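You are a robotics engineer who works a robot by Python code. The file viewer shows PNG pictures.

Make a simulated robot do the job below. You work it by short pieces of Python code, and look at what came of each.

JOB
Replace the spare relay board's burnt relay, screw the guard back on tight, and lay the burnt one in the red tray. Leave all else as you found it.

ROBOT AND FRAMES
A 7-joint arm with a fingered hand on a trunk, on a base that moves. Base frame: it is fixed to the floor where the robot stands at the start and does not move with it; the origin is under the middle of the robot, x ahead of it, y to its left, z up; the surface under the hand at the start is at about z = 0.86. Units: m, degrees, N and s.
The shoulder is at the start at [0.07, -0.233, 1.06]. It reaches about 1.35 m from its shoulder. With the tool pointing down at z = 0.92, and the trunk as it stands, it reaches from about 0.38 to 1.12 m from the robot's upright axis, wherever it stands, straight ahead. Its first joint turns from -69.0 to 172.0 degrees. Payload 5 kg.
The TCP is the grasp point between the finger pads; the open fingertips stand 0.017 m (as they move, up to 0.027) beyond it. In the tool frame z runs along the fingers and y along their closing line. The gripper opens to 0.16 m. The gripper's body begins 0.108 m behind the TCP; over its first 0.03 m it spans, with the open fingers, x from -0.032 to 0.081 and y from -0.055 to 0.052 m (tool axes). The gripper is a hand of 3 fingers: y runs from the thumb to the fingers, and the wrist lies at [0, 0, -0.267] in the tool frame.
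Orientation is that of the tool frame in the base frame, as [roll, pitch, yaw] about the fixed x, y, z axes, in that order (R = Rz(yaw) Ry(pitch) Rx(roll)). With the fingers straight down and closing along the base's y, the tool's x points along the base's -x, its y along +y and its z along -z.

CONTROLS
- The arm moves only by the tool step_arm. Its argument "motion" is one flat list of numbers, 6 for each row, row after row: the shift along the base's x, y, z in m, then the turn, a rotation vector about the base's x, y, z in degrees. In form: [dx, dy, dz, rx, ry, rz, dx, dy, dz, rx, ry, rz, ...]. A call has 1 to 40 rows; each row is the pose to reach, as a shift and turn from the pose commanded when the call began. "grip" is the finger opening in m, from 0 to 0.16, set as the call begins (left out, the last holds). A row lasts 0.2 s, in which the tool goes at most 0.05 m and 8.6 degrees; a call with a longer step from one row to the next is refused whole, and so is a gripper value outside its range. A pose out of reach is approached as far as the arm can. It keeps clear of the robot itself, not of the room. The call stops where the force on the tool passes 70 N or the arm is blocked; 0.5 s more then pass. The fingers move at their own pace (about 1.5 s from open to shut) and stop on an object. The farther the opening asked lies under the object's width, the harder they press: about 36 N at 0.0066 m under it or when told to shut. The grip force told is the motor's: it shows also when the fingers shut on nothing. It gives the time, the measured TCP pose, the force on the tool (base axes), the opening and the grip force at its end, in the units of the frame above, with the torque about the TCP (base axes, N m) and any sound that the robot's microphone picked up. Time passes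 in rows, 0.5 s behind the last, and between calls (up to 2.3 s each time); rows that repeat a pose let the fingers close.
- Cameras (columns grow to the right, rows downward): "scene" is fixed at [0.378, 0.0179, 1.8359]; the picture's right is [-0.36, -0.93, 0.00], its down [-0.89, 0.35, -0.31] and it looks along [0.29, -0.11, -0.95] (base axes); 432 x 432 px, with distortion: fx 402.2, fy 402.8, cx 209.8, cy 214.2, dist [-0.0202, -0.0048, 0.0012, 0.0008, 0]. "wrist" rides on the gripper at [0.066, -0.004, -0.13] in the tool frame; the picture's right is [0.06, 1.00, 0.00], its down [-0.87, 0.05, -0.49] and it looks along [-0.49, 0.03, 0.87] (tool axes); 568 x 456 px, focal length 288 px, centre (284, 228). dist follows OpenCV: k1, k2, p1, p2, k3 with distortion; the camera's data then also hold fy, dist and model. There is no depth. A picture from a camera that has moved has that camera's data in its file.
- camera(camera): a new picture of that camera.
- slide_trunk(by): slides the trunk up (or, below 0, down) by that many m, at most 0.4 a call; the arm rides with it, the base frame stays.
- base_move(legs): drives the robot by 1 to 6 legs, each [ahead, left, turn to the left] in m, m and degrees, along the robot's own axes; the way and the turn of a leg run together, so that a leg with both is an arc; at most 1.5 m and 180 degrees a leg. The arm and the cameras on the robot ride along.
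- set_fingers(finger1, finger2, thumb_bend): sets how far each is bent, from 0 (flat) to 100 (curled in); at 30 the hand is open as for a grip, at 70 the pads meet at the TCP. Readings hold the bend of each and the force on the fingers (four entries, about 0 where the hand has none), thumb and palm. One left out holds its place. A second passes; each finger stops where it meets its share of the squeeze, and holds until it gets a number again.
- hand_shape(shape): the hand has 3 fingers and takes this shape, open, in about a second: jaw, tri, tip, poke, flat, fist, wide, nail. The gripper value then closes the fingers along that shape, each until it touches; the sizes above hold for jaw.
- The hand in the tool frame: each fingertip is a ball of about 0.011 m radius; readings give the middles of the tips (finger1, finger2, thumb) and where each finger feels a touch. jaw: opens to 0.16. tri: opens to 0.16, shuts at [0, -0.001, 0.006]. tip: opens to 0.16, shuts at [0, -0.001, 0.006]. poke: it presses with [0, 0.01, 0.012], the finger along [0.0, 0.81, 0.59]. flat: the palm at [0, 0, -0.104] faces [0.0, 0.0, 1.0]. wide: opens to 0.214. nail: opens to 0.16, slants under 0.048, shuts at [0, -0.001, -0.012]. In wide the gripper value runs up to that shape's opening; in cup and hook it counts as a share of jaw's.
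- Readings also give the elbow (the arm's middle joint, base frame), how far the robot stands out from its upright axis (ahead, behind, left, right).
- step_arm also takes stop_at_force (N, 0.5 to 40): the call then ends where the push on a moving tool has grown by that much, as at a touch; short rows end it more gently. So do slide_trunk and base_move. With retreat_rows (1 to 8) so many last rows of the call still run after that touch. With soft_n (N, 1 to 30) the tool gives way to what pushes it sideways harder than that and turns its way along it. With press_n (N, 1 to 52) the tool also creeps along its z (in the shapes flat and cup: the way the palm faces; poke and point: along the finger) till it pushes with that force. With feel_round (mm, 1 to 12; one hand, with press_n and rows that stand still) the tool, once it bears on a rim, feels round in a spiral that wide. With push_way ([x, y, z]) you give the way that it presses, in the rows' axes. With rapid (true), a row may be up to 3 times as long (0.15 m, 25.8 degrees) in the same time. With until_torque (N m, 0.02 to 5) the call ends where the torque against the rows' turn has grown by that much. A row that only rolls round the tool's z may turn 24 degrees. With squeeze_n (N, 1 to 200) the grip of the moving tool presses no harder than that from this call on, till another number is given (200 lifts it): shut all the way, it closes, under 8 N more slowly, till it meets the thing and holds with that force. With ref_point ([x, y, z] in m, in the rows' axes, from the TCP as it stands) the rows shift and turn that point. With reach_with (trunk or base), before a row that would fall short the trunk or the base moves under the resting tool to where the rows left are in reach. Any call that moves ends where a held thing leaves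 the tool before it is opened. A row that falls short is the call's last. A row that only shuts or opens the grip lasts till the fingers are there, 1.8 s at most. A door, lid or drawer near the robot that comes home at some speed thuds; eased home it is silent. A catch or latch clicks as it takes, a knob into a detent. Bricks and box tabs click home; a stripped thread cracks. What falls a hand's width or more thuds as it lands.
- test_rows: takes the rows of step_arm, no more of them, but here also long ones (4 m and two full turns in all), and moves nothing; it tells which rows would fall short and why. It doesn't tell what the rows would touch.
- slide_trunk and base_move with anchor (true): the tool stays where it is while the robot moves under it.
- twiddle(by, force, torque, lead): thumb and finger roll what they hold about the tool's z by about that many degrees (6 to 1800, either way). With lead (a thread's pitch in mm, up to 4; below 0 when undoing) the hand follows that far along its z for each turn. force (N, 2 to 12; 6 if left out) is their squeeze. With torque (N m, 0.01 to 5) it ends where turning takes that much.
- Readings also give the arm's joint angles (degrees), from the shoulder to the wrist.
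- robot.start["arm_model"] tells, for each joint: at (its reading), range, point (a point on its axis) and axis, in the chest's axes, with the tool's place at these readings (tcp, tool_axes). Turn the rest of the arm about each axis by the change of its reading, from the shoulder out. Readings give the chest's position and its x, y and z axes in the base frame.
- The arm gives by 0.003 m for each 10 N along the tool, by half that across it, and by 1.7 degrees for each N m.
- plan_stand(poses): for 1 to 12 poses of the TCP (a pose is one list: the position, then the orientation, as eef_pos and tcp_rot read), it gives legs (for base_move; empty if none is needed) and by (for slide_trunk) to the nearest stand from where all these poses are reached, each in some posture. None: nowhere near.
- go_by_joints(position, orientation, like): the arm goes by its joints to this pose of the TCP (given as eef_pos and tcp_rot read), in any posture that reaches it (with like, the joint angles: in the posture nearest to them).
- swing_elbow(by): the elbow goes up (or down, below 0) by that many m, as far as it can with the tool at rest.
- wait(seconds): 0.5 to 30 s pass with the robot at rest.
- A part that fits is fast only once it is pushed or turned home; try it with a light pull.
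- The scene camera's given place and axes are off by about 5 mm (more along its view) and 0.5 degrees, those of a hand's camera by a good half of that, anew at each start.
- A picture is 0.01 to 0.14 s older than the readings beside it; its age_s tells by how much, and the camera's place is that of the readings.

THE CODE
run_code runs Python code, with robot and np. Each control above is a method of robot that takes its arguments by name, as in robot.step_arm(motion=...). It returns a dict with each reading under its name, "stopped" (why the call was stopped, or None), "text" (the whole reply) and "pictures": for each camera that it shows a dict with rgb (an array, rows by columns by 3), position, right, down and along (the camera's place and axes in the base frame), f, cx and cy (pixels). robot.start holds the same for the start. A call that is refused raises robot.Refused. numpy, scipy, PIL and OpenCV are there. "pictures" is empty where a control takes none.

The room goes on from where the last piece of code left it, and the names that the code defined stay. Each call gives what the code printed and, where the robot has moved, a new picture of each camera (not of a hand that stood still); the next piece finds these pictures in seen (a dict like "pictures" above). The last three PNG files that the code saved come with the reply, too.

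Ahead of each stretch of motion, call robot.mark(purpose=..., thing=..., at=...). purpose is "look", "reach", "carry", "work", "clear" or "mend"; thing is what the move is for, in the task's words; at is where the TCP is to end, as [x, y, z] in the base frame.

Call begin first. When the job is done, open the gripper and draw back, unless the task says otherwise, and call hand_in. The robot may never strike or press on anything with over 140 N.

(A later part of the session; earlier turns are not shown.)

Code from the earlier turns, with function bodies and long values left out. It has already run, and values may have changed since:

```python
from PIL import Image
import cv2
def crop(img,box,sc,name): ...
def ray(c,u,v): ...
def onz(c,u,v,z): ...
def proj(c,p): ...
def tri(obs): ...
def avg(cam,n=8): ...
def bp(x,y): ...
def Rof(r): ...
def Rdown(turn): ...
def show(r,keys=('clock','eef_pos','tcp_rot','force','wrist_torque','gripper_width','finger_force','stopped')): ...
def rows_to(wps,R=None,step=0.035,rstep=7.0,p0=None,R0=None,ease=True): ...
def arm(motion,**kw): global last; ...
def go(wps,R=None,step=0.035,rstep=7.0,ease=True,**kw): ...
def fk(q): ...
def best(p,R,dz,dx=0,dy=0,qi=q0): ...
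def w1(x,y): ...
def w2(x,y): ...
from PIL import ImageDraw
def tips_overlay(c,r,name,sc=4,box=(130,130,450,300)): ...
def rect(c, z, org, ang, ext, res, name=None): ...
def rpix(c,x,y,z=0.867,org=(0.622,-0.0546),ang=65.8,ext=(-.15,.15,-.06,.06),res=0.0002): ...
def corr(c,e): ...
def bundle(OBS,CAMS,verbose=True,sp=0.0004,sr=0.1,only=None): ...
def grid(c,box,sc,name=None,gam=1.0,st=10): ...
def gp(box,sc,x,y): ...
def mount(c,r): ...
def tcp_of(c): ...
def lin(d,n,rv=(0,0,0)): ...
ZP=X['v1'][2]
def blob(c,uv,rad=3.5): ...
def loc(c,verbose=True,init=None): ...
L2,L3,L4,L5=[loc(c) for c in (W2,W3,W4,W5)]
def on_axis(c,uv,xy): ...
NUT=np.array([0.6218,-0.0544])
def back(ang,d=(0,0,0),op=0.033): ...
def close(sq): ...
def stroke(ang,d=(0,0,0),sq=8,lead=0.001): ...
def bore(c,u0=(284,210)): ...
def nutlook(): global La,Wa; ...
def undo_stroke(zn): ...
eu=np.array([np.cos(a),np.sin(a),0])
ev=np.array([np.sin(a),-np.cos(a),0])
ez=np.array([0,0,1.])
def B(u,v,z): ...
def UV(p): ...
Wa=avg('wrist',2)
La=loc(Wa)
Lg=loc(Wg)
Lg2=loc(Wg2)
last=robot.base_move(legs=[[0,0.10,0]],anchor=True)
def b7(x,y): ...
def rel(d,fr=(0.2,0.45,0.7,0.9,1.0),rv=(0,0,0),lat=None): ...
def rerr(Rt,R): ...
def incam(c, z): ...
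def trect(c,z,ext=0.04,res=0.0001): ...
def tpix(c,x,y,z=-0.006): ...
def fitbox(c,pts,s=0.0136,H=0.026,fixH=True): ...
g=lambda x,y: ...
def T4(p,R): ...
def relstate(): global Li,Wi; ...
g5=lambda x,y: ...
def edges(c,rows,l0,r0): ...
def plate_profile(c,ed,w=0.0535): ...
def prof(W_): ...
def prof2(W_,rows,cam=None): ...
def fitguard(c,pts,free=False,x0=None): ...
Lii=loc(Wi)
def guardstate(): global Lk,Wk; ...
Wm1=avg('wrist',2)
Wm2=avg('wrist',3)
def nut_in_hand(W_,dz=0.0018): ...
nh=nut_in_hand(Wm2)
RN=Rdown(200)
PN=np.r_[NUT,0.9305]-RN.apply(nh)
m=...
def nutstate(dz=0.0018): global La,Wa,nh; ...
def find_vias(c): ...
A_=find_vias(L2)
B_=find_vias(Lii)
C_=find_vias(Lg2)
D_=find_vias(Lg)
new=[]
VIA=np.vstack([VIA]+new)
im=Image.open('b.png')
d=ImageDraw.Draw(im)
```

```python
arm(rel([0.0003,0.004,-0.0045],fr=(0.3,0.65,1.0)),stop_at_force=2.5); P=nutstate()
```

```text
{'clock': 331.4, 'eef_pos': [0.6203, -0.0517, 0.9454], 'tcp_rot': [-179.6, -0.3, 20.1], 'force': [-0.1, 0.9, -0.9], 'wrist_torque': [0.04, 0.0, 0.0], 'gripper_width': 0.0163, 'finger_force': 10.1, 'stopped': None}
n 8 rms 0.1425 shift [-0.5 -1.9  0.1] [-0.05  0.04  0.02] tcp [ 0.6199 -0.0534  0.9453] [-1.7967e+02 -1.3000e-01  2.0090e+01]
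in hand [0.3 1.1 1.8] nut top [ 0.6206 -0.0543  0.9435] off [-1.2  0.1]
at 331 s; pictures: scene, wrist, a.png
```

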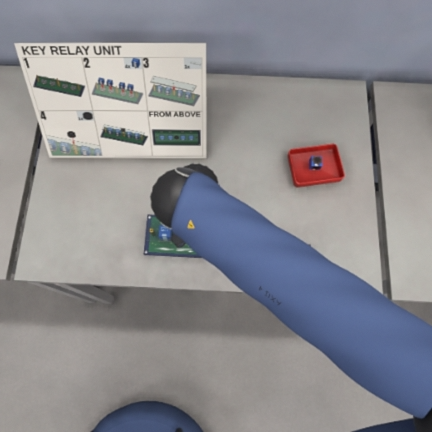

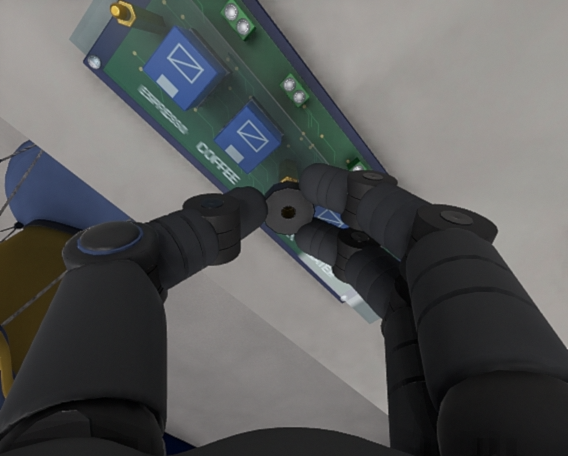

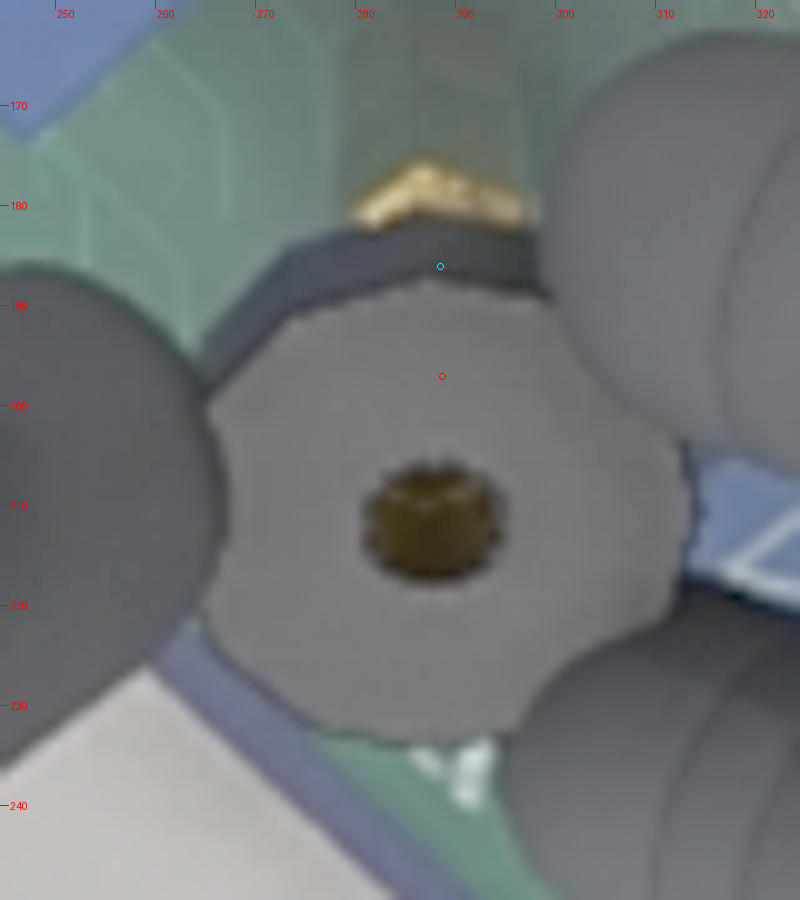

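```python
robot.mark(purpose="work",thing="guard's thumb nut",at=[0.621,-0.0535,0.9325])
m=[]
for z in (0,-0.001,-0.0025,-0.004,-0.0055,-0.007,-0.0085,-0.010,-0.0115,-0.013): m+=[0.0008,0.0001,z,0,0,0]
arm(m,stop_at_force=2.5); print(last['finger forces'],[l for l in last['text'].split('\n') if 'heard' in l]); P=nutstate()
```

```text
{'clock': 333.7, 'eef_pos': [0.6218, -0.0516, 0.9371], 'tcp_rot': [-179.6, -0.3, 20.1], 'force': [-1.0, -2.0, 0.5], 'wrist_torque': [-0.05, 0.01, -0.01], 'gripper_width': 0.0162, 'finger_force': 10.0, 'stopped': "stopped in row 9: the force on the tool changed by as much as was asked; the commanded pose now lies on the row's line, as far along as the tool got"}
[4.8, 5.5, 0.0, 0.0, 8.3, 0.1] []
n 8 rms 0.243 shift [-1.5 -0.9  0. ] [-0.04  0.05 -0.01] tcp [ 0.6215 -0.0532  0.9372] [-1.7975e+02 -1.4000e-01  2.0030e+01]
in hand [0.2 1.1 1.8] nut top [ 0.6221 -0.0542  0.9354] off [0.3 0.2]
at 334 s; pictures: scene, wrist, a.png
```

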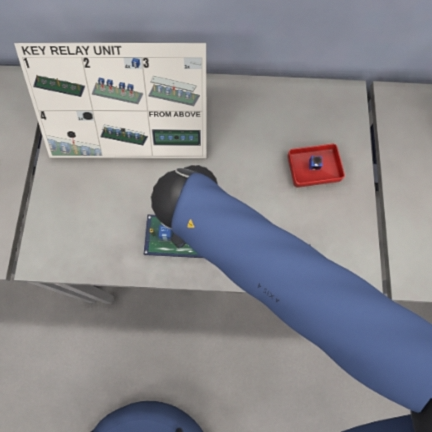

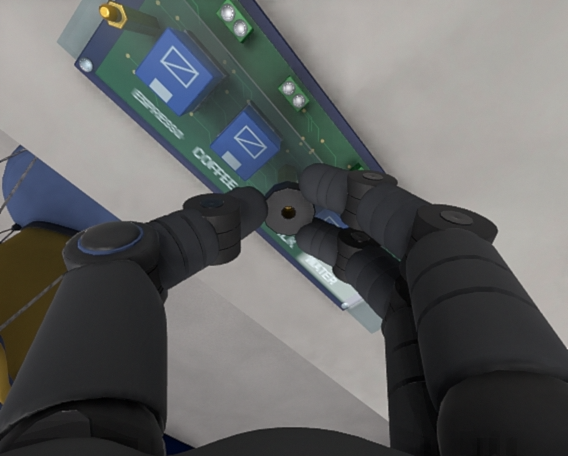

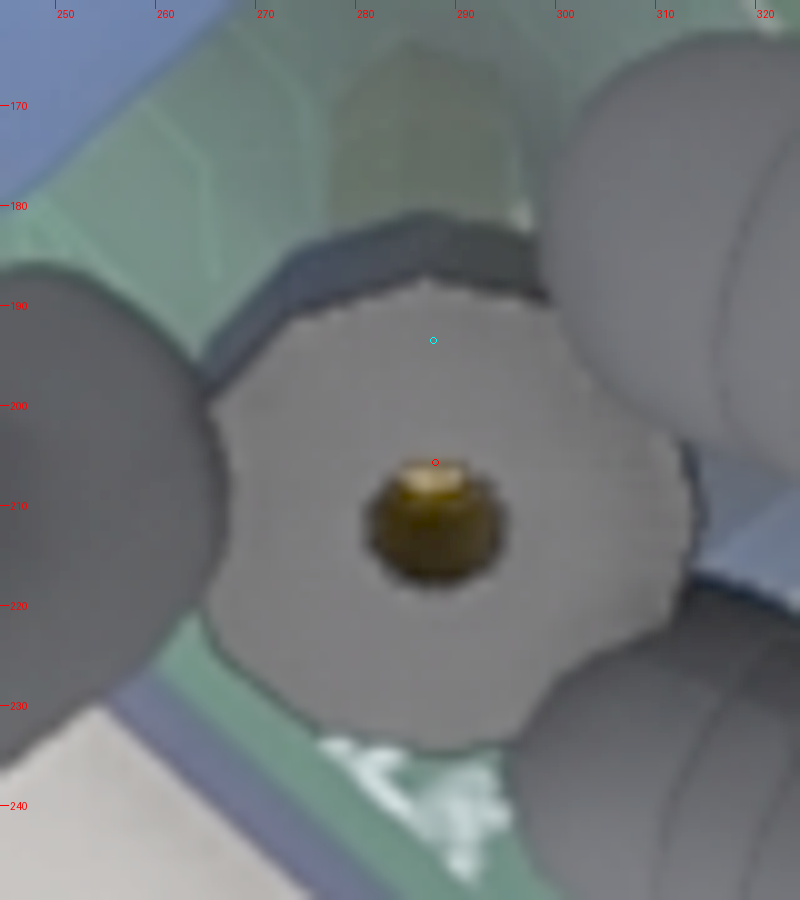

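```python
def cw(ang,ref,n=None,d=(0,0,0),**kw):
    n=n or int(np.ceil(abs(ang)/19))
    m=[]
    for i in range(1,n+1): m+=[float(x) for x in np.array(d)*min(1,3*i/n)]+[0,0,ang*i/n]
    try: return arm(m,ref_point=[float(x) for x in ref],**kw)
    except robot.Refused as ex:
        print('refused',ex)
        n=int(np.ceil(abs(ang)/8.4)); m=[]
        for i in range(1,n+1): m+=[float(x) for x in np.array(d)*min(1,3*i/n)]+[0,0,ang*i/n]
        return arm(m,ref_point=[float(x) for x in ref],**kw)
ref=La['R'].apply([nh[0],nh[1],0])
cw(-290,ref,d=(-0.0001,-0.0003,0),press_n=3); print(last['finger forces'],last['joint angles'],[l for l in last['text'].split('\n') if 'heard' in l])
zn=nutlook(); grid(Wa,(245,160,325,250),10,'a.png',gam=.55)
```

```text
{'clock': 338.3, 'eef_pos': [0.6206, -0.0526, 0.9353], 'tcp_rot': [-179.6, -0.4, 90.5], 'force': [-3.1, -2.8, 3.9], 'wrist_torque': [0.01, -0.01, 0.06], 'gripper_width': 0.0159, 'finger_force': 9.9, 'stopped': None}
[5.0, 4.6, 0.0, 0.0, 10.1, 0.1] [-23.7, 125.2, 30.0, 114.8, -77.1, 29.5, 134.2] []
n 13 rms 0.321 shift [-0.  -1.1 -0. ] [-0.05  0.01 -0.  ] tcp [ 0.6218 -0.0543  0.936 ] [-1.7973e+02 -1.1000e-01  9.0500e+01]
bore [286.1 212.4] nut z (np.float64(0.9338), array([-0.3,  0. ]))
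at 338 s; pictures: scene, wrist, a.png
```

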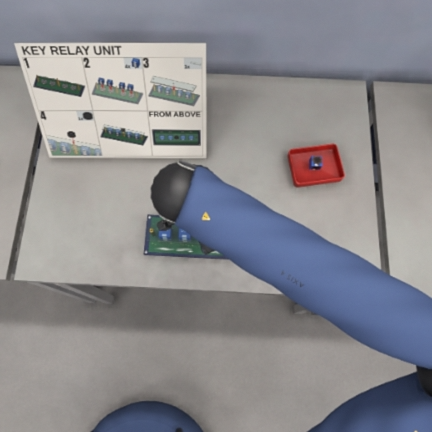

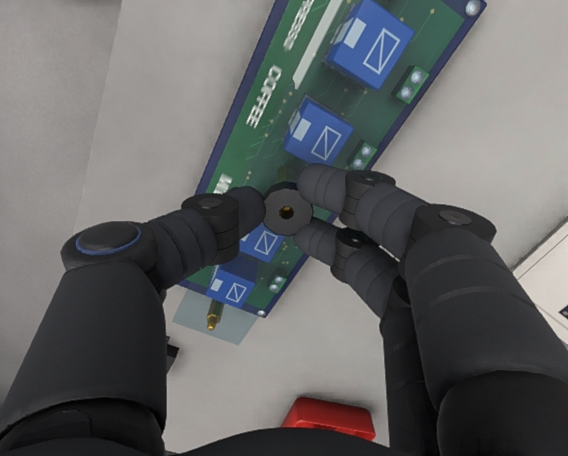

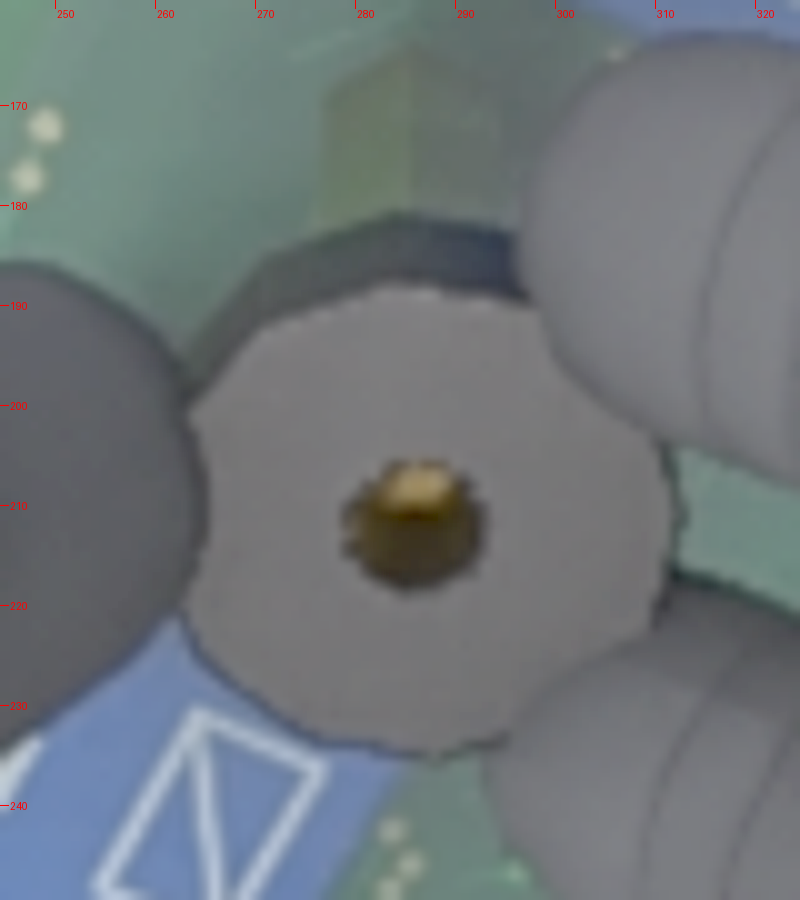

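```python
def tighten_stroke(zn,sq=12,ut=0.10,shift=(0,0)):
    zt=max(zn+0.0012,0.9340)
    dz=zt-La['tcp'][2]+max(0,last['force'][2])*0.0003
    back(288,(shift[0],shift[1],float(np.clip(dz,-0.002,0.002))),op=0.032)
    zn=nutlook(); q=nut_in_hand(Wa,La['tcp'][2]-zn); e=La['R'].apply([q[0]-0.0002,q[1]-0.0,0]); e[2]=np.clip(zt-La['tcp'][2],-0.0015,0.0015)
    print('nut in hand',(q*1000).round(1),'corr',(e*1000).round(1)); e[:2]*=0.6
    arm(([float(x) for x in e]+[0,0,0])*4,grip=0.0,squeeze_n=sq)
    n=16; lead=-0.0006 if zt>0.9345 else 0
    arm(lin([0,0,lead],n,(0,0,-288)),until_torque=ut); print(last['finger forces'],last['joint angles'],[l for l in last['text'].split('\n') if 'heard' in l])
    return nutlook()
zn=tighten_stroke(zn,shift=(0.0003,-0.0008)); grid(Wa,(245,160,325,250),10,'a.png',gam=.55)
```

```text
{'clock': 343.1, 'eef_pos': [0.6211, -0.0517, 0.9353], 'tcp_rot': [-179.6, -0.2, 18.4], 'force': [0.2, 0.3, 0.1], 'wrist_torque': [-0.02, 0.01, 0.03], 'gripper_width': 0.0326, 'finger_force': 0.0, 'stopped': None}
n 7 rms 0.23099999999999998 shift [ 0.5 -0.2 -0.2] [-0.05 -0.02 -0.09] tcp [ 0.6206 -0.0542  0.9359] [-1.7979e+02 -7.0000e-02  1.8300e+01]
bore [287.2 210.7] nut z (np.float64(0.9342), array([-0.1,  0. ]))
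nut in hand [1.1 0.6 1.7] corr [ 1.  -0.3 -0.9]
{'clock': 344.3, 'eef_pos': [0.6221, -0.053, 0.9345], 'tcp_rot': [-179.6, -0.1, 17.9], 'force': [-0.3, -0.4, 0.7], 'wrist_torque': [-0.02, -0.04, -0.02], 'gripper_width': 0.0184, 'finger_force': 10.6, 'stopped': None}
{'clock': 347.9, 'eef_pos': [0.6225, -0.0536, 0.9321], 'tcp_rot': [-179.9, -0.1, 90.0], 'force': [-2.1, -1.2, 0.7], 'wrist_torque': [-0.03, 0.02, 0.02], 'gripper_width': 0.0188, 'finger_force': 12.3, 'stopped': None}
[7.0, 4.3, 0.1, 0.0, 10.4, 0.0] [-20.6, 128.7, 23.4, 115.4, -71.1, 30.9, 135.8] []
n 13 rms 0.273 shift [-0.5 -2.   0.5] [-0.2   0.08 -0.1 ] tcp [ 0.6229 -0.055   0.9329] [-1.7996e+02  1.5000e-01  8.9970e+01]
bore [283.7 212.8] nut z (np.float64(0.9329), array([-0., -0.]))
at 348 s; pictures: scene, wrist, a.png
```

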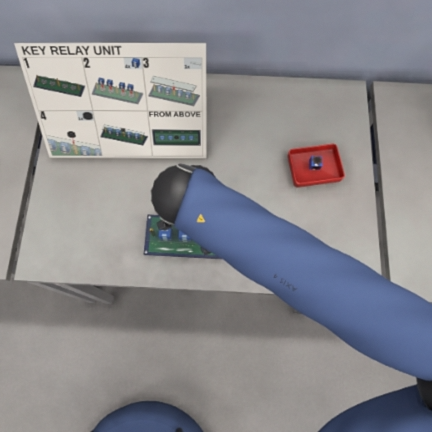

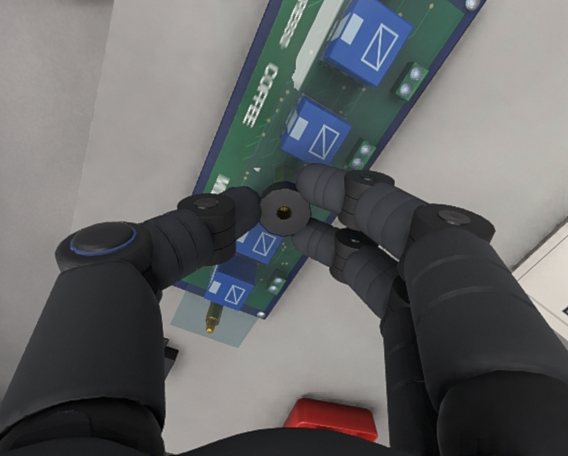

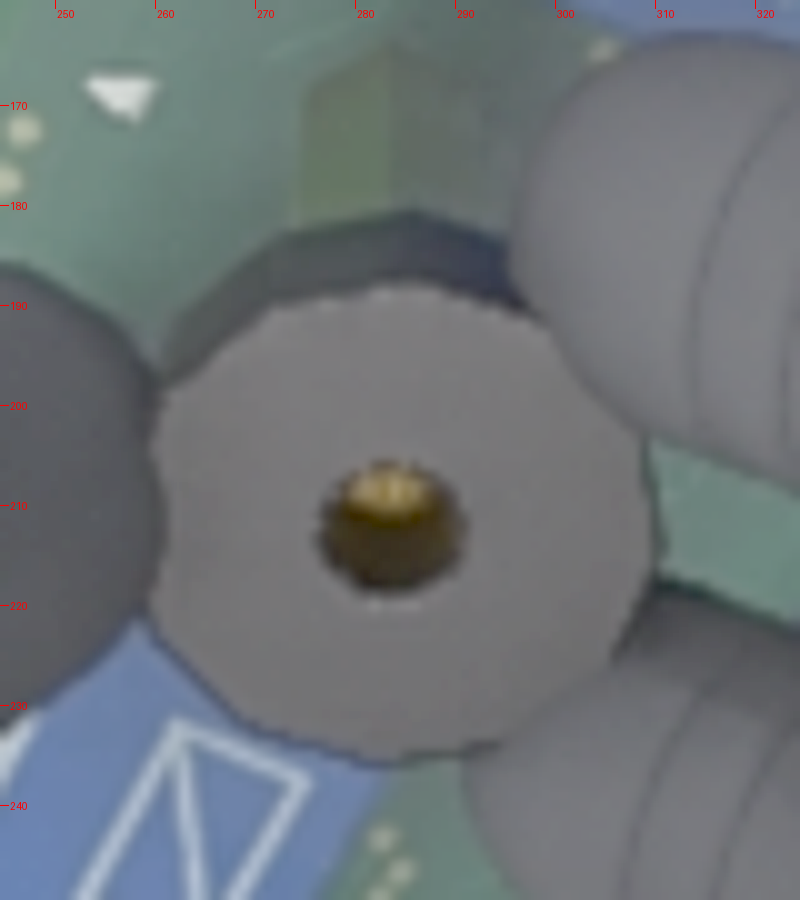

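```python
for k in range(2):
    zn=tighten_stroke(zn,shift=(-0.0003,0))
    if last['stopped'] or abs(last['wrist_torque'][2])>0.075: break
grid(Wa,(245,160,325,250),10,'a.png',gam=.55)
```

```text
{'clock': 352.2, 'eef_pos': [0.6222, -0.053, 0.9352], 'tcp_rot': [-179.8, -0.2, 18.3], 'force': [-0.8, 0.2, 0.0], 'wrist_torque': [-0.02, -0.01, -0.04], 'gripper_width': 0.0318, 'finger_force': 0.0, 'stopped': None}
n 7 rms 0.1905 shift [-0.7 -0.2 -0.1] [-0.07  0.05 -0.04] tcp [ 0.6222 -0.0557  0.9356] [-1.7998e+02 -8.0000e-02  1.8310e+01]
bore [283.1 212.1] nut z (np.float64(0.9335), array([0.2, 0. ]))
nut in hand [-0.  -1.4  2.1] corr [-0.6  1.3 -1.5]
{'clock': 353.4, 'eef_pos': [0.6218, -0.0517, 0.9333], 'tcp_rot': [-179.7, -0.2, 18.1], 'force': [1.4, -0.3, 0.2], 'wrist_torque': [-0.02, 0.02, 0.07], 'gripper_width': 0.0216, 'finger_force': 9.6, 'stopped': None}
{'clock': 357.1, 'eef_pos': [0.6216, -0.052, 0.9331], 'tcp_rot': [-179.5, 0.0, 89.9], 'force': [0.0, -3.0, -2.1], 'wrist_torque': [-0.03, -0.03, 0.0], 'gripper_width': 0.0173, 'finger_force': 12.2, 'stopped': None}
[4.9, 7.5, 0.0, 0.0, 10.6, 0.1] [-20.1, 129.7, 22.2, 115.4, -70.1, 31.5, 136.0] []
n 11 rms 0.18 shift [ 1.3 -1.3  0.4] [-0.2   0.   -0.02] tcp [ 0.6224 -0.0548  0.9335] [-179.62    0.27   90.03]
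bore [285. 212.] nut z (np.float64(0.9321), array([-0.3, -0. ]))
{'clock': 361.3, 'eef_pos': [0.6329, -0.0619, 0.9419], 'tcp_rot': [-179.3, -3.8, -36.6], 'force': [-1.2, -2.5, 1.3], 'wrist_torque': [0.02, 0.06, 0.02], 'gripper_width': 0.0242, 'finger_force': 9.5, 'stopped': 'stopped in row 14: the force on the tool passed its limit at 78 N (the readings are from after the stop); the commanded pose is now the measured one'}
n 14 rms 0.3465 shift [-2.3  0.3  2. ] [ 0.09 -0.02 -0.45] tcp [ 0.6333 -0.0657  0.9411] [-179.74   -2.89  -36.12]
bore [286.7 207.8] nut z (np.float64(0.8943), array([-6.1, -0.2]))
nut in hand [-19.2   5.9  46.8] corr [-19.1   6.6  -1.5]
{'clock': 362.9, 'eef_pos': [0.628, -0.0609, 0.9348], 'tcp_rot': [-179.6, -2.7, -35.4], 'force': [2.4, -0.7, 0.6], 'wrist_torque': [-0.03, -0.02, -0.07], 'gripper_width': 0.0162, 'finger_force': 9.4, 'stopped': None}
{'clock': 364.9, 'eef_pos': [0.6203, -0.0611, 0.9366], 'tcp_rot': [179.9, -3.4, -139.7], 'force': [-4.8, -2.0, 4.1], 'wrist_torque': [0.0, 0.03, 0.03], 'gripper_width': 0.0126, 'finger_force': 12.0, 'stopped': 'stopped in row 7: the torque grew by the amount asked; the commanded pose is now the measured one'}
[3.9, 8.8, 0.0, 0.0, 8.1, 0.1] [-19.9, 133.4, 19.2, 114.3, -69.0, 33.5, 4.8] []
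n 14 rms 0.087 shift [-0.5 -0.7  0.5] [-0.03 -0.02  0.1 ] tcp [ 0.6202 -0.0609  0.937 ] [ 179.64   -3.25 -139.75]
bore [293. 220.] nut z (np.float64(0.9319), array([-0.4,  0. ]))
at 365 s; hardest force stop 78 N; pictures: scene, wrist, a.png
```

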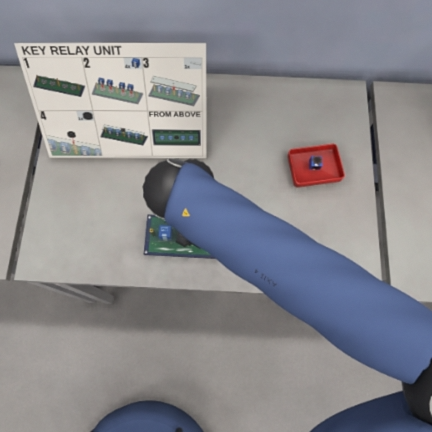

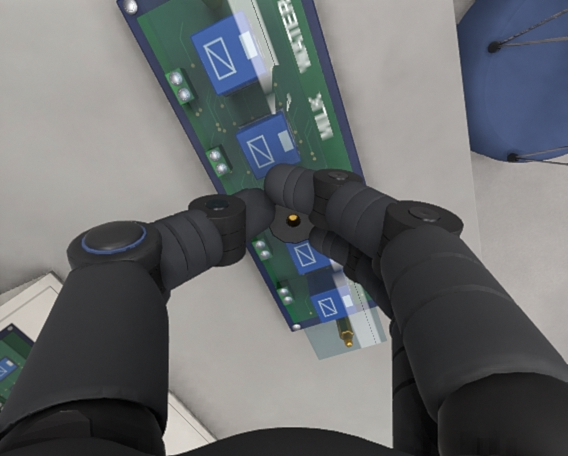

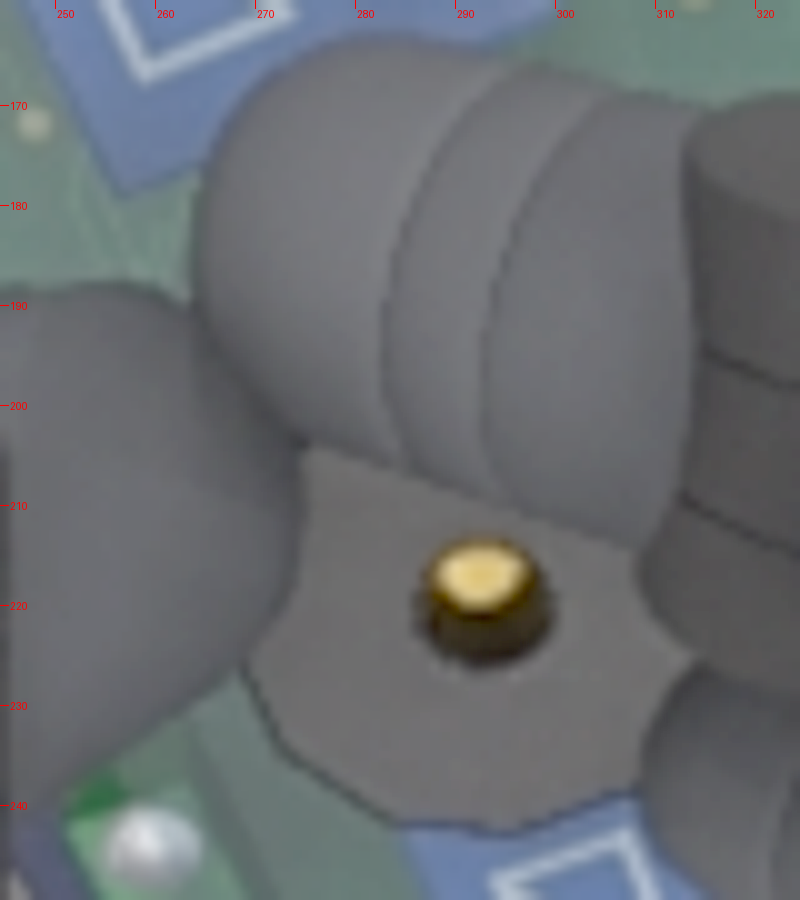

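```python
print(last['text'])
robot.mark(purpose="mend",thing="guard's thumb nut",at=[0.6218,-0.0544,0.955])
rv=rerr(Rdown(45),Rof(last))
m=[0,0,0.001,0,0,0, 0,0,0.002,0,0,0, 0,0,0.004,0,0,0, 0,0.001,0.009,0,0,0]+[0.0008,0.004,0.015]+[float(x) for x in rv*.5]+[0.0015,0.0062,0.019]+[float(x) for x in rv]
arm(m,grip=0.045,stop_at_force=15); print([l for l in last['text'].split('\n') if 'heard' in l],last['fingertips'])
Wa=avg('wrist',4); La=loc(Wa); u=bore(Wa,proj(La,np.r_[NUT,0.932])); print(u,on_axis(La,u,NUT))
Image.fromarray(np.vstack([rect(c,0.9157,NUT,65.7,(-.15,.15,-.06,.06),0.0002) for c in (L3,La)])).save('b.png')
grid(Wa,(245,150,325,240),10,'a.png',gam=.55)
```

```text
clock: 364.9
eef_pos: [0.6203, -0.0611, 0.9366]
tcp_rot: [179.9, -3.4, -139.7]
force: [-4.8, -2.0, 4.1]
wrist_torque: [0.0, 0.03, 0.03]
gripper_width: 0.0126
finger_force: 12.0
shape: tip
bend: [74.0, 63.0, 66.0]
finger forces: [3.9, 8.8, 0.0, 0.0, 8.1, 0.1]
fingertips: [[0.0155, -0.001, 0.0019], [-0.0148, 0.0241, 0.0082], [-0.0001, -0.0167, 0.0031]]
touch: [[0.0067, 0.002, 0.0062], [-0.0118, 0.0164, 0.0081], [-0.0042, -0.0074, 0.005]]
joint angles: [-19.9, 133.4, 19.2, 114.3, -69.0, 33.5, 4.8]
elbow: [0.2418, -0.2006, 1.4163]
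joints allow a turn about the tool's z of: [170.0, -180.0]
trunk travel left (down, up): [-0.447, 0.493]
robot x, y, heading: [-0.0001, 0.4331, 0.2]
stands out: [0.694, 0.28, 0.28, 0.741]
chest position: [0.0036, 0.4262, 1.0558]
chest axes: [[1.0, 0.0037, -0.0025], [-0.0037, 1.0, 0.0049], [0.0025, -0.0049, 1.0]]
stops so far: 1, the hardest at 78 N
stopped in row 7: the torque grew by the amount asked; the commanded pose is now the measured one
{'clock': 367.2, 'eef_pos': [0.6234, -0.0552, 0.9546], 'tcp_rot': [180.0, 0.2, -135.4], 'force': [0.0, 0.3, -0.6], 'wrist_torque': [0.0, -0.01, 0.0], 'gripper_width': 0.0443, 'finger_force': 0.1, 'stopped': None}
[] [[0.015, 0.0322, 0.0058], [-0.0151, 0.0325, 0.0062], [0.0005, -0.0337, 0.0047]]
n 19 rms 0.09 shift [0.5 1.4 1.2] [-0.01 -0.11  0.03] tcp [ 0.6219 -0.0553  0.9556] [ 179.95    0.41 -135.38]
[287.08428686 196.62113179] (np.float64(0.9321), array([-0.4,  0. ]))
at 367 s; pictures: scene, wrist, b.png, a.png
```

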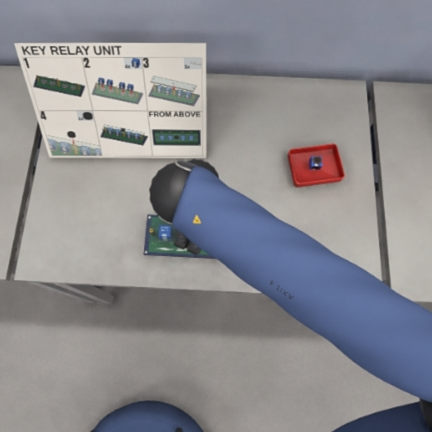

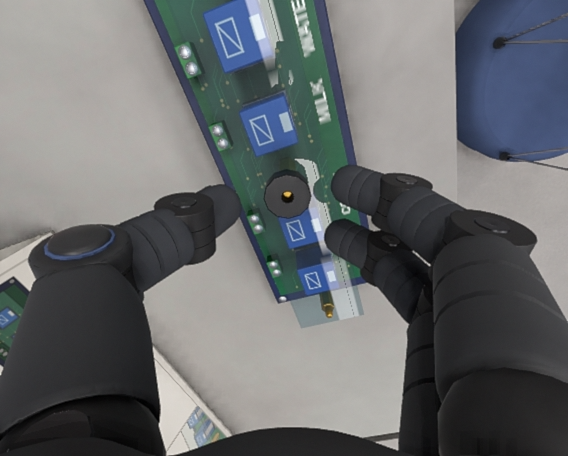

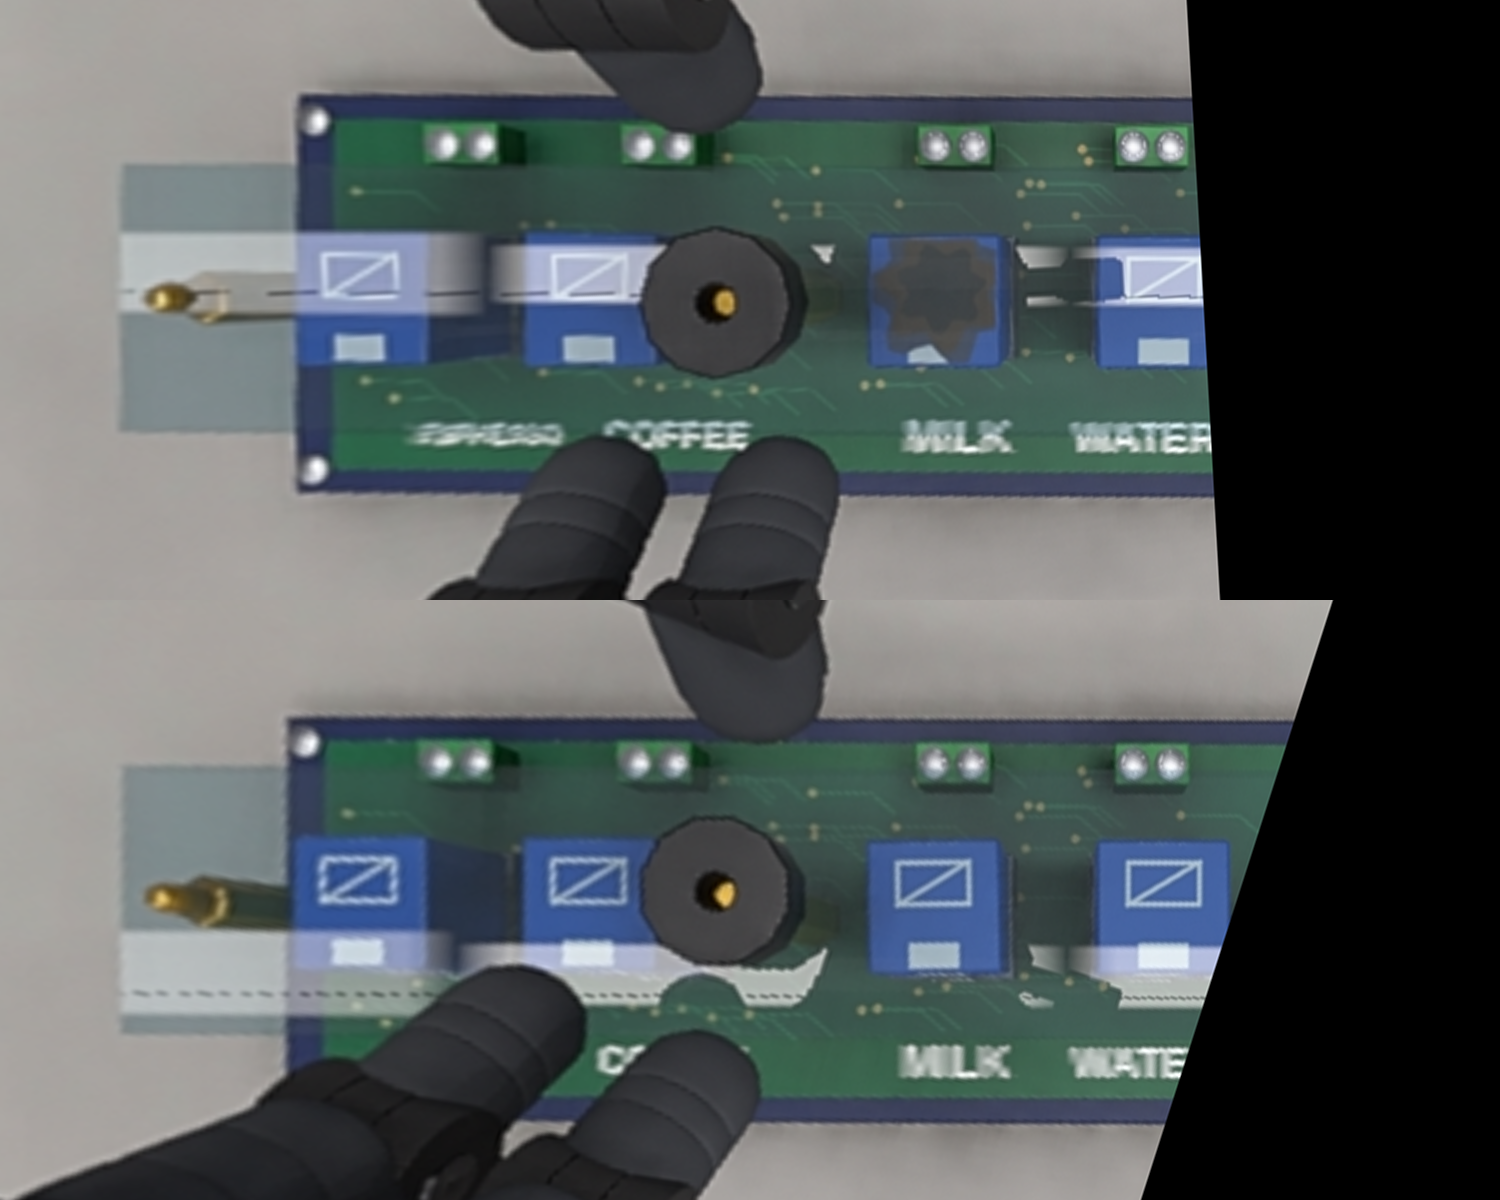

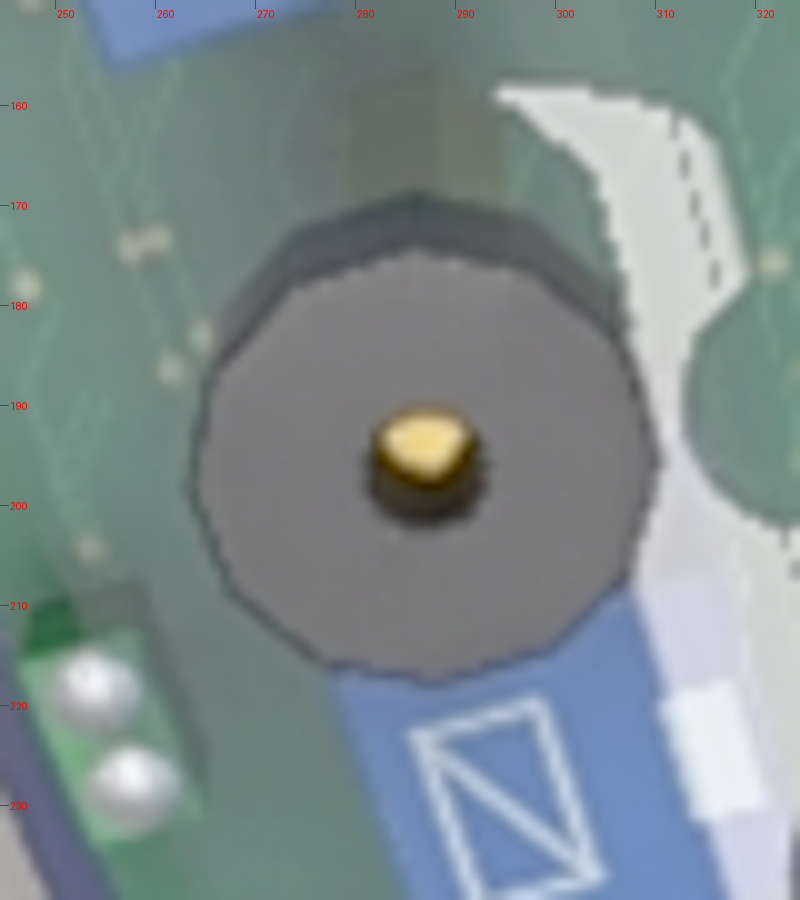

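```python
def heard(): return [l for l in last['text'].split('\n') if 'heard' in l]
def wind(ang,d,op=0.04):
    n=int(np.ceil(abs(ang)/16)); d=np.array(d,float); m=[]
    for i in range(1,n+1): m+=[float(x) for x in d*i/n]+[0,0,ang*i/n]
    arm(m,grip=op,stop_at_force=12); print(last['joint angles'],heard())
    assert last['stopped'] is None
def seat_and_close(sq,zt=0.9338):
    global Wa,La
    Wa=avg('wrist',3); La=loc(Wa); u=bore(Wa,proj(La,np.r_[NUT,0.9315])); zn,res=on_axis(La,u,NUT)
    q=onz(La,*u,zn); e=np.r_[q[:2]-La['tcp'][:2],zt-La['tcp'][2]]; print('nut z',zn,res,'corr',(e*1000).round(1))
    assert abs(zn-0.9315)<0.003 and np.abs(e[:2]).max()<0.005
    e[:2]*=0.75
    arm(rel(e,fr=(0.3,0.6,0.85,1.0)),grip=0.028,stop_at_force=3)
    arm([0,0,0,0,0,0]*3,grip=0.0,squeeze_n=sq); print(last['finger forces'],last.get('touch'))
    return nutlook()
robot.mark(purpose="reach",thing="guard's thumb nut",at=[0.6218,-0.0544,0.934])
wind(153,(0,0.0008,-0.014))
zn=seat_and_close(12); grid(Wa,(245,160,325,250),10,'a.png',gam=.55)
```

```text
{'clock': 369.6, 'eef_pos': [0.6229, -0.0564, 0.9404], 'tcp_rot': [179.9, 0.1, 17.8], 'force': [0.3, 1.0, 0.2], 'wrist_torque': [0.01, 0.04, -0.02], 'gripper_width': 0.0406, 'finger_force': 0.0, 'stopped': None}
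[-16.0, 136.4, 13.0, 115.9, -60.2, 34.7, -150.0] []
n 9 rms 0.1845 shift [ 0.4 -0.8 -0.1] [-0.05 -0.01 -0.04] tcp [ 0.6232 -0.0574  0.9419] [179.62   0.38  17.85]
nut z 0.9321 [0.2 0. ] corr [-1.4  3.1 -8.1]
{'clock': 370.8, 'eef_pos': [0.6215, -0.0541, 0.9332], 'tcp_rot': [179.9, 0.1, 17.5], 'force': [-0.1, 0.0, 0.2], 'wrist_torque': [-0.02, 0.03, 0.0], 'gripper_width': 0.0264, 'finger_force': 0.2, 'stopped': None}
{'clock': 372.3, 'eef_pos': [0.6215, -0.0542, 0.9329], 'tcp_rot': [179.8, 0.1, 17.4], 'force': [0.1, 0.5, -0.5], 'wrist_torque': [-0.03, -0.03, -0.05], 'gripper_width': 0.0155, 'finger_force': 8.0, 'stopped': None}
[4.7, 2.7, 0.0, 0.1, 8.0, 0.0] [[0.0101, 0.0103, 0.0071], [-0.0092, 0.0092, 0.0062], [-0.0006, -0.0127, 0.0047]]
n 6 rms 0.111 shift [ 0.1 -0.7  0.7] [-0.03  0.01  0.04] tcp [ 0.621  -0.0556  0.934 ] [179.67   0.26  17.44]
bore [284.1 210.2] nut z (np.float64(0.9319), array([ 0.1, -0. ]))
at 372 s; pictures: scene, wrist, a.png
```

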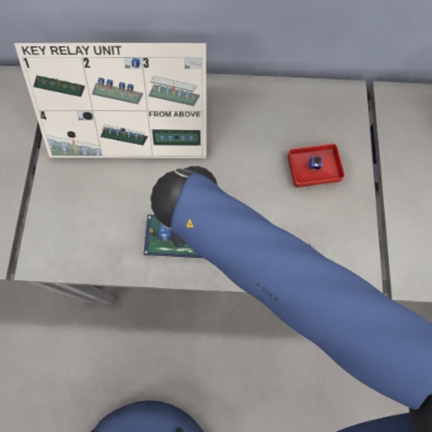

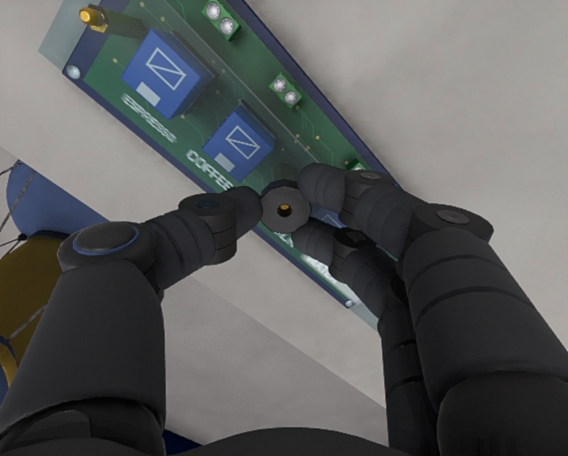

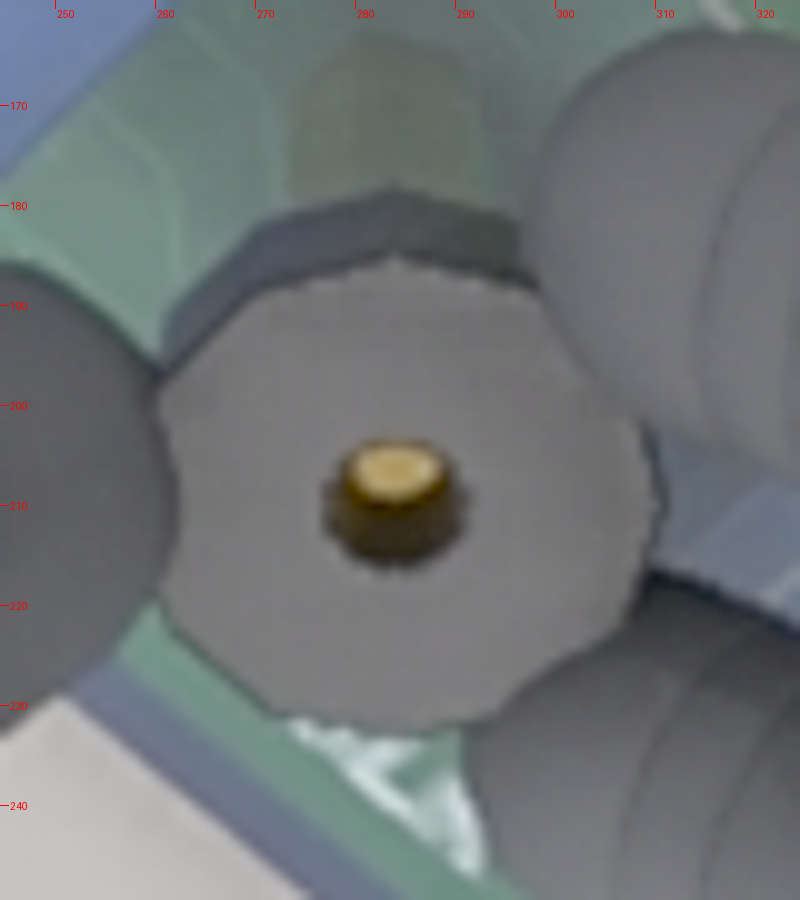

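```python
robot.mark(purpose="work",thing="guard's thumb nut",at=[0.6218,-0.0544,0.934])
arm(lin([0.0002,0.0003,0],20,(0,0,-288)),until_torque=0.10); print(last['finger forces'],last['joint angles'],heard())
zn=nutlook(); grid(Wa,(245,160,325,250),10,'a.png',gam=.55)
```

```text
{'clock': 376.8, 'eef_pos': [0.6224, -0.0537, 0.9331], 'tcp_rot': [179.9, 0.0, 89.6], 'force': [-1.3, -2.3, 0.1], 'wrist_torque': [0.02, -0.03, 0.07], 'gripper_width': 0.0154, 'finger_force': 11.4, 'stopped': None}
[9.9, 5.7, 0.0, 0.0, 10.9, 0.1] [-19.5, 129.7, 21.8, 115.8, -69.5, 31.2, 136.7] []
n 13 rms 0.22949999999999998 shift [ 1.  -0.1  0.5] [-0.06  0.04  0.03] tcp [ 0.623  -0.0549  0.9335] [179.87   0.24  89.59]
bore [283.9 210.9] nut z (np.float64(0.931), array([-0.4,  0. ]))
at 377 s; pictures: scene, wrist, a.png
```

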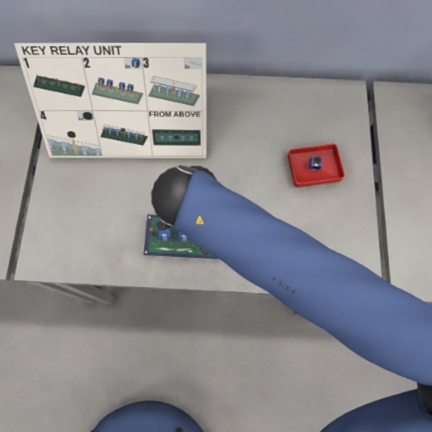

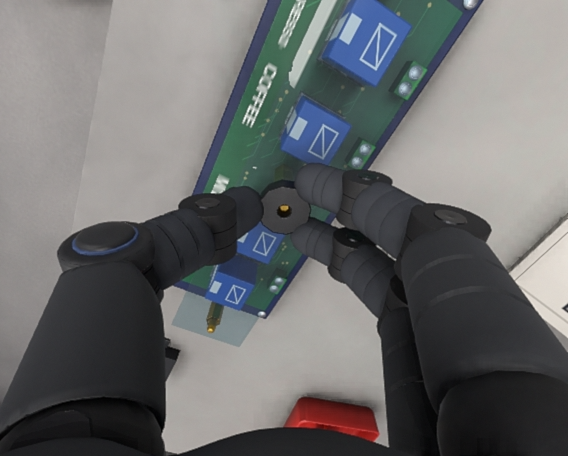

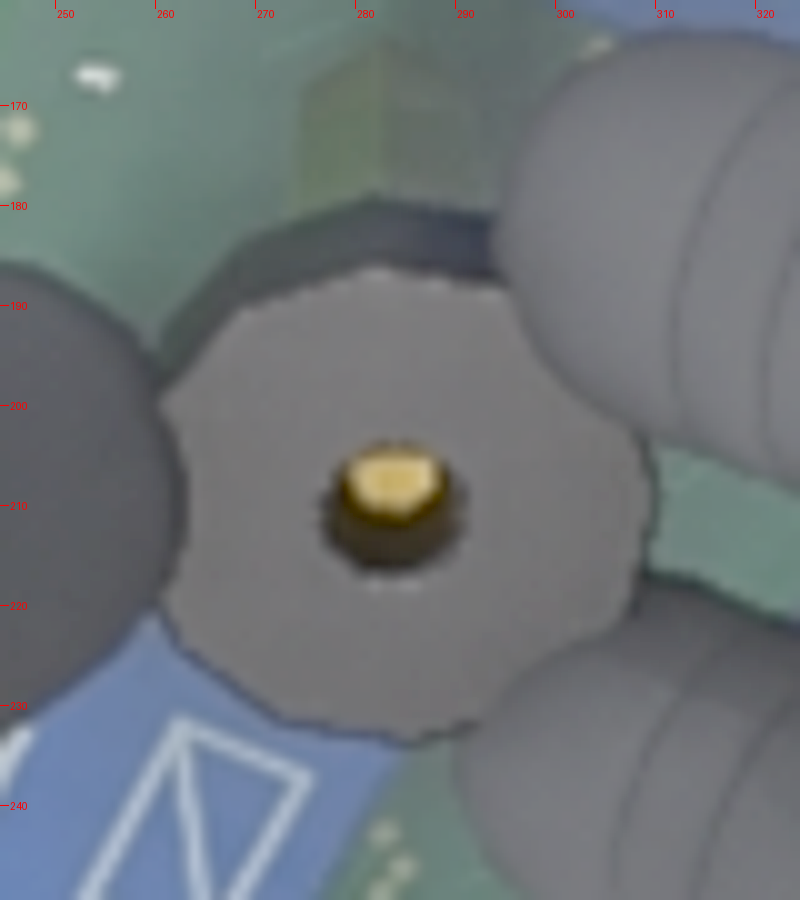

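```python
def regrip(ang,sq):
    arm([0,0,0,0,0,0, 0,0,0.002,0,0,0, 0,0,0.0075,0,0,0],grip=0.04); assert last['stopped'] is None
    wind(ang,(-0.0003,0.0003,0))
    return seat_and_close(sq)
zn=regrip(288,16); grid(Wa,(245,160,325,250),10,'a.png',gam=.55)
```

```text
{'clock': 378.8, 'eef_pos': [0.6225, -0.0529, 0.9415], 'tcp_rot': [180.0, 0.0, 89.7], 'force': [0.5, 0.1, 0.9], 'wrist_torque': [0.04, 0.01, -0.01], 'gripper_width': 0.0401, 'finger_force': 0.0, 'stopped': None}
{'clock': 383.2, 'eef_pos': [0.6214, -0.0517, 0.9409], 'tcp_rot': [179.9, 0.1, 17.7], 'force': [0.3, 1.3, -0.2], 'wrist_torque': [0.04, -0.02, 0.01], 'gripper_width': 0.0401, 'finger_force': 0.1, 'stopped': None}
[-15.9, 136.3, 13.1, 116.4, -60.0, 34.5, -149.2] []
n 9 rms 0.34349999999999997 shift [ 0.9 -1.4  0.1] [-0.02 -0.04  0.17] tcp [ 0.6212 -0.0544  0.9412] [179.75   0.22  17.7 ]
nut z 0.9312 [-0.1  0. ] corr [ 0.6 -0.  -7.4]
{'clock': 384.3, 'eef_pos': [0.622, -0.0544, 0.9337], 'tcp_rot': [179.9, 0.1, 17.6], 'force': [1.2, -1.1, 2.4], 'wrist_torque': [-0.07, 0.02, -0.02], 'gripper_width': 0.0284, 'finger_force': 0.0, 'stopped': None}
{'clock': 385.4, 'eef_pos': [0.6214, -0.0516, 0.9341], 'tcp_rot': [180.0, 0.1, 17.6], 'force': [-1.5, 2.8, 0.0], 'wrist_torque': [0.03, 0.02, -0.03], 'gripper_width': 0.0212, 'finger_force': 15.8, 'stopped': None}
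[3.9, 2.1, 0.0, 0.2, 10.1, 0.0] [[0.0124, 0.0109, 0.0063], [-0.0083, 0.0122, 0.0046], [-0.0001, -0.0143, 0.0053]]
n 8 rms 0.31349999999999995 shift [ 0.5 -0.9  0.4] [-0.05 -0.01  0.02] tcp [ 0.6205 -0.0545  0.9334] [179.77   0.25  17.45]
bore [286.6 210. ] nut z (np.float64(0.9312), array([ 0.1, -0. ]))
at 385 s; pictures: scene, wrist, a.png
```

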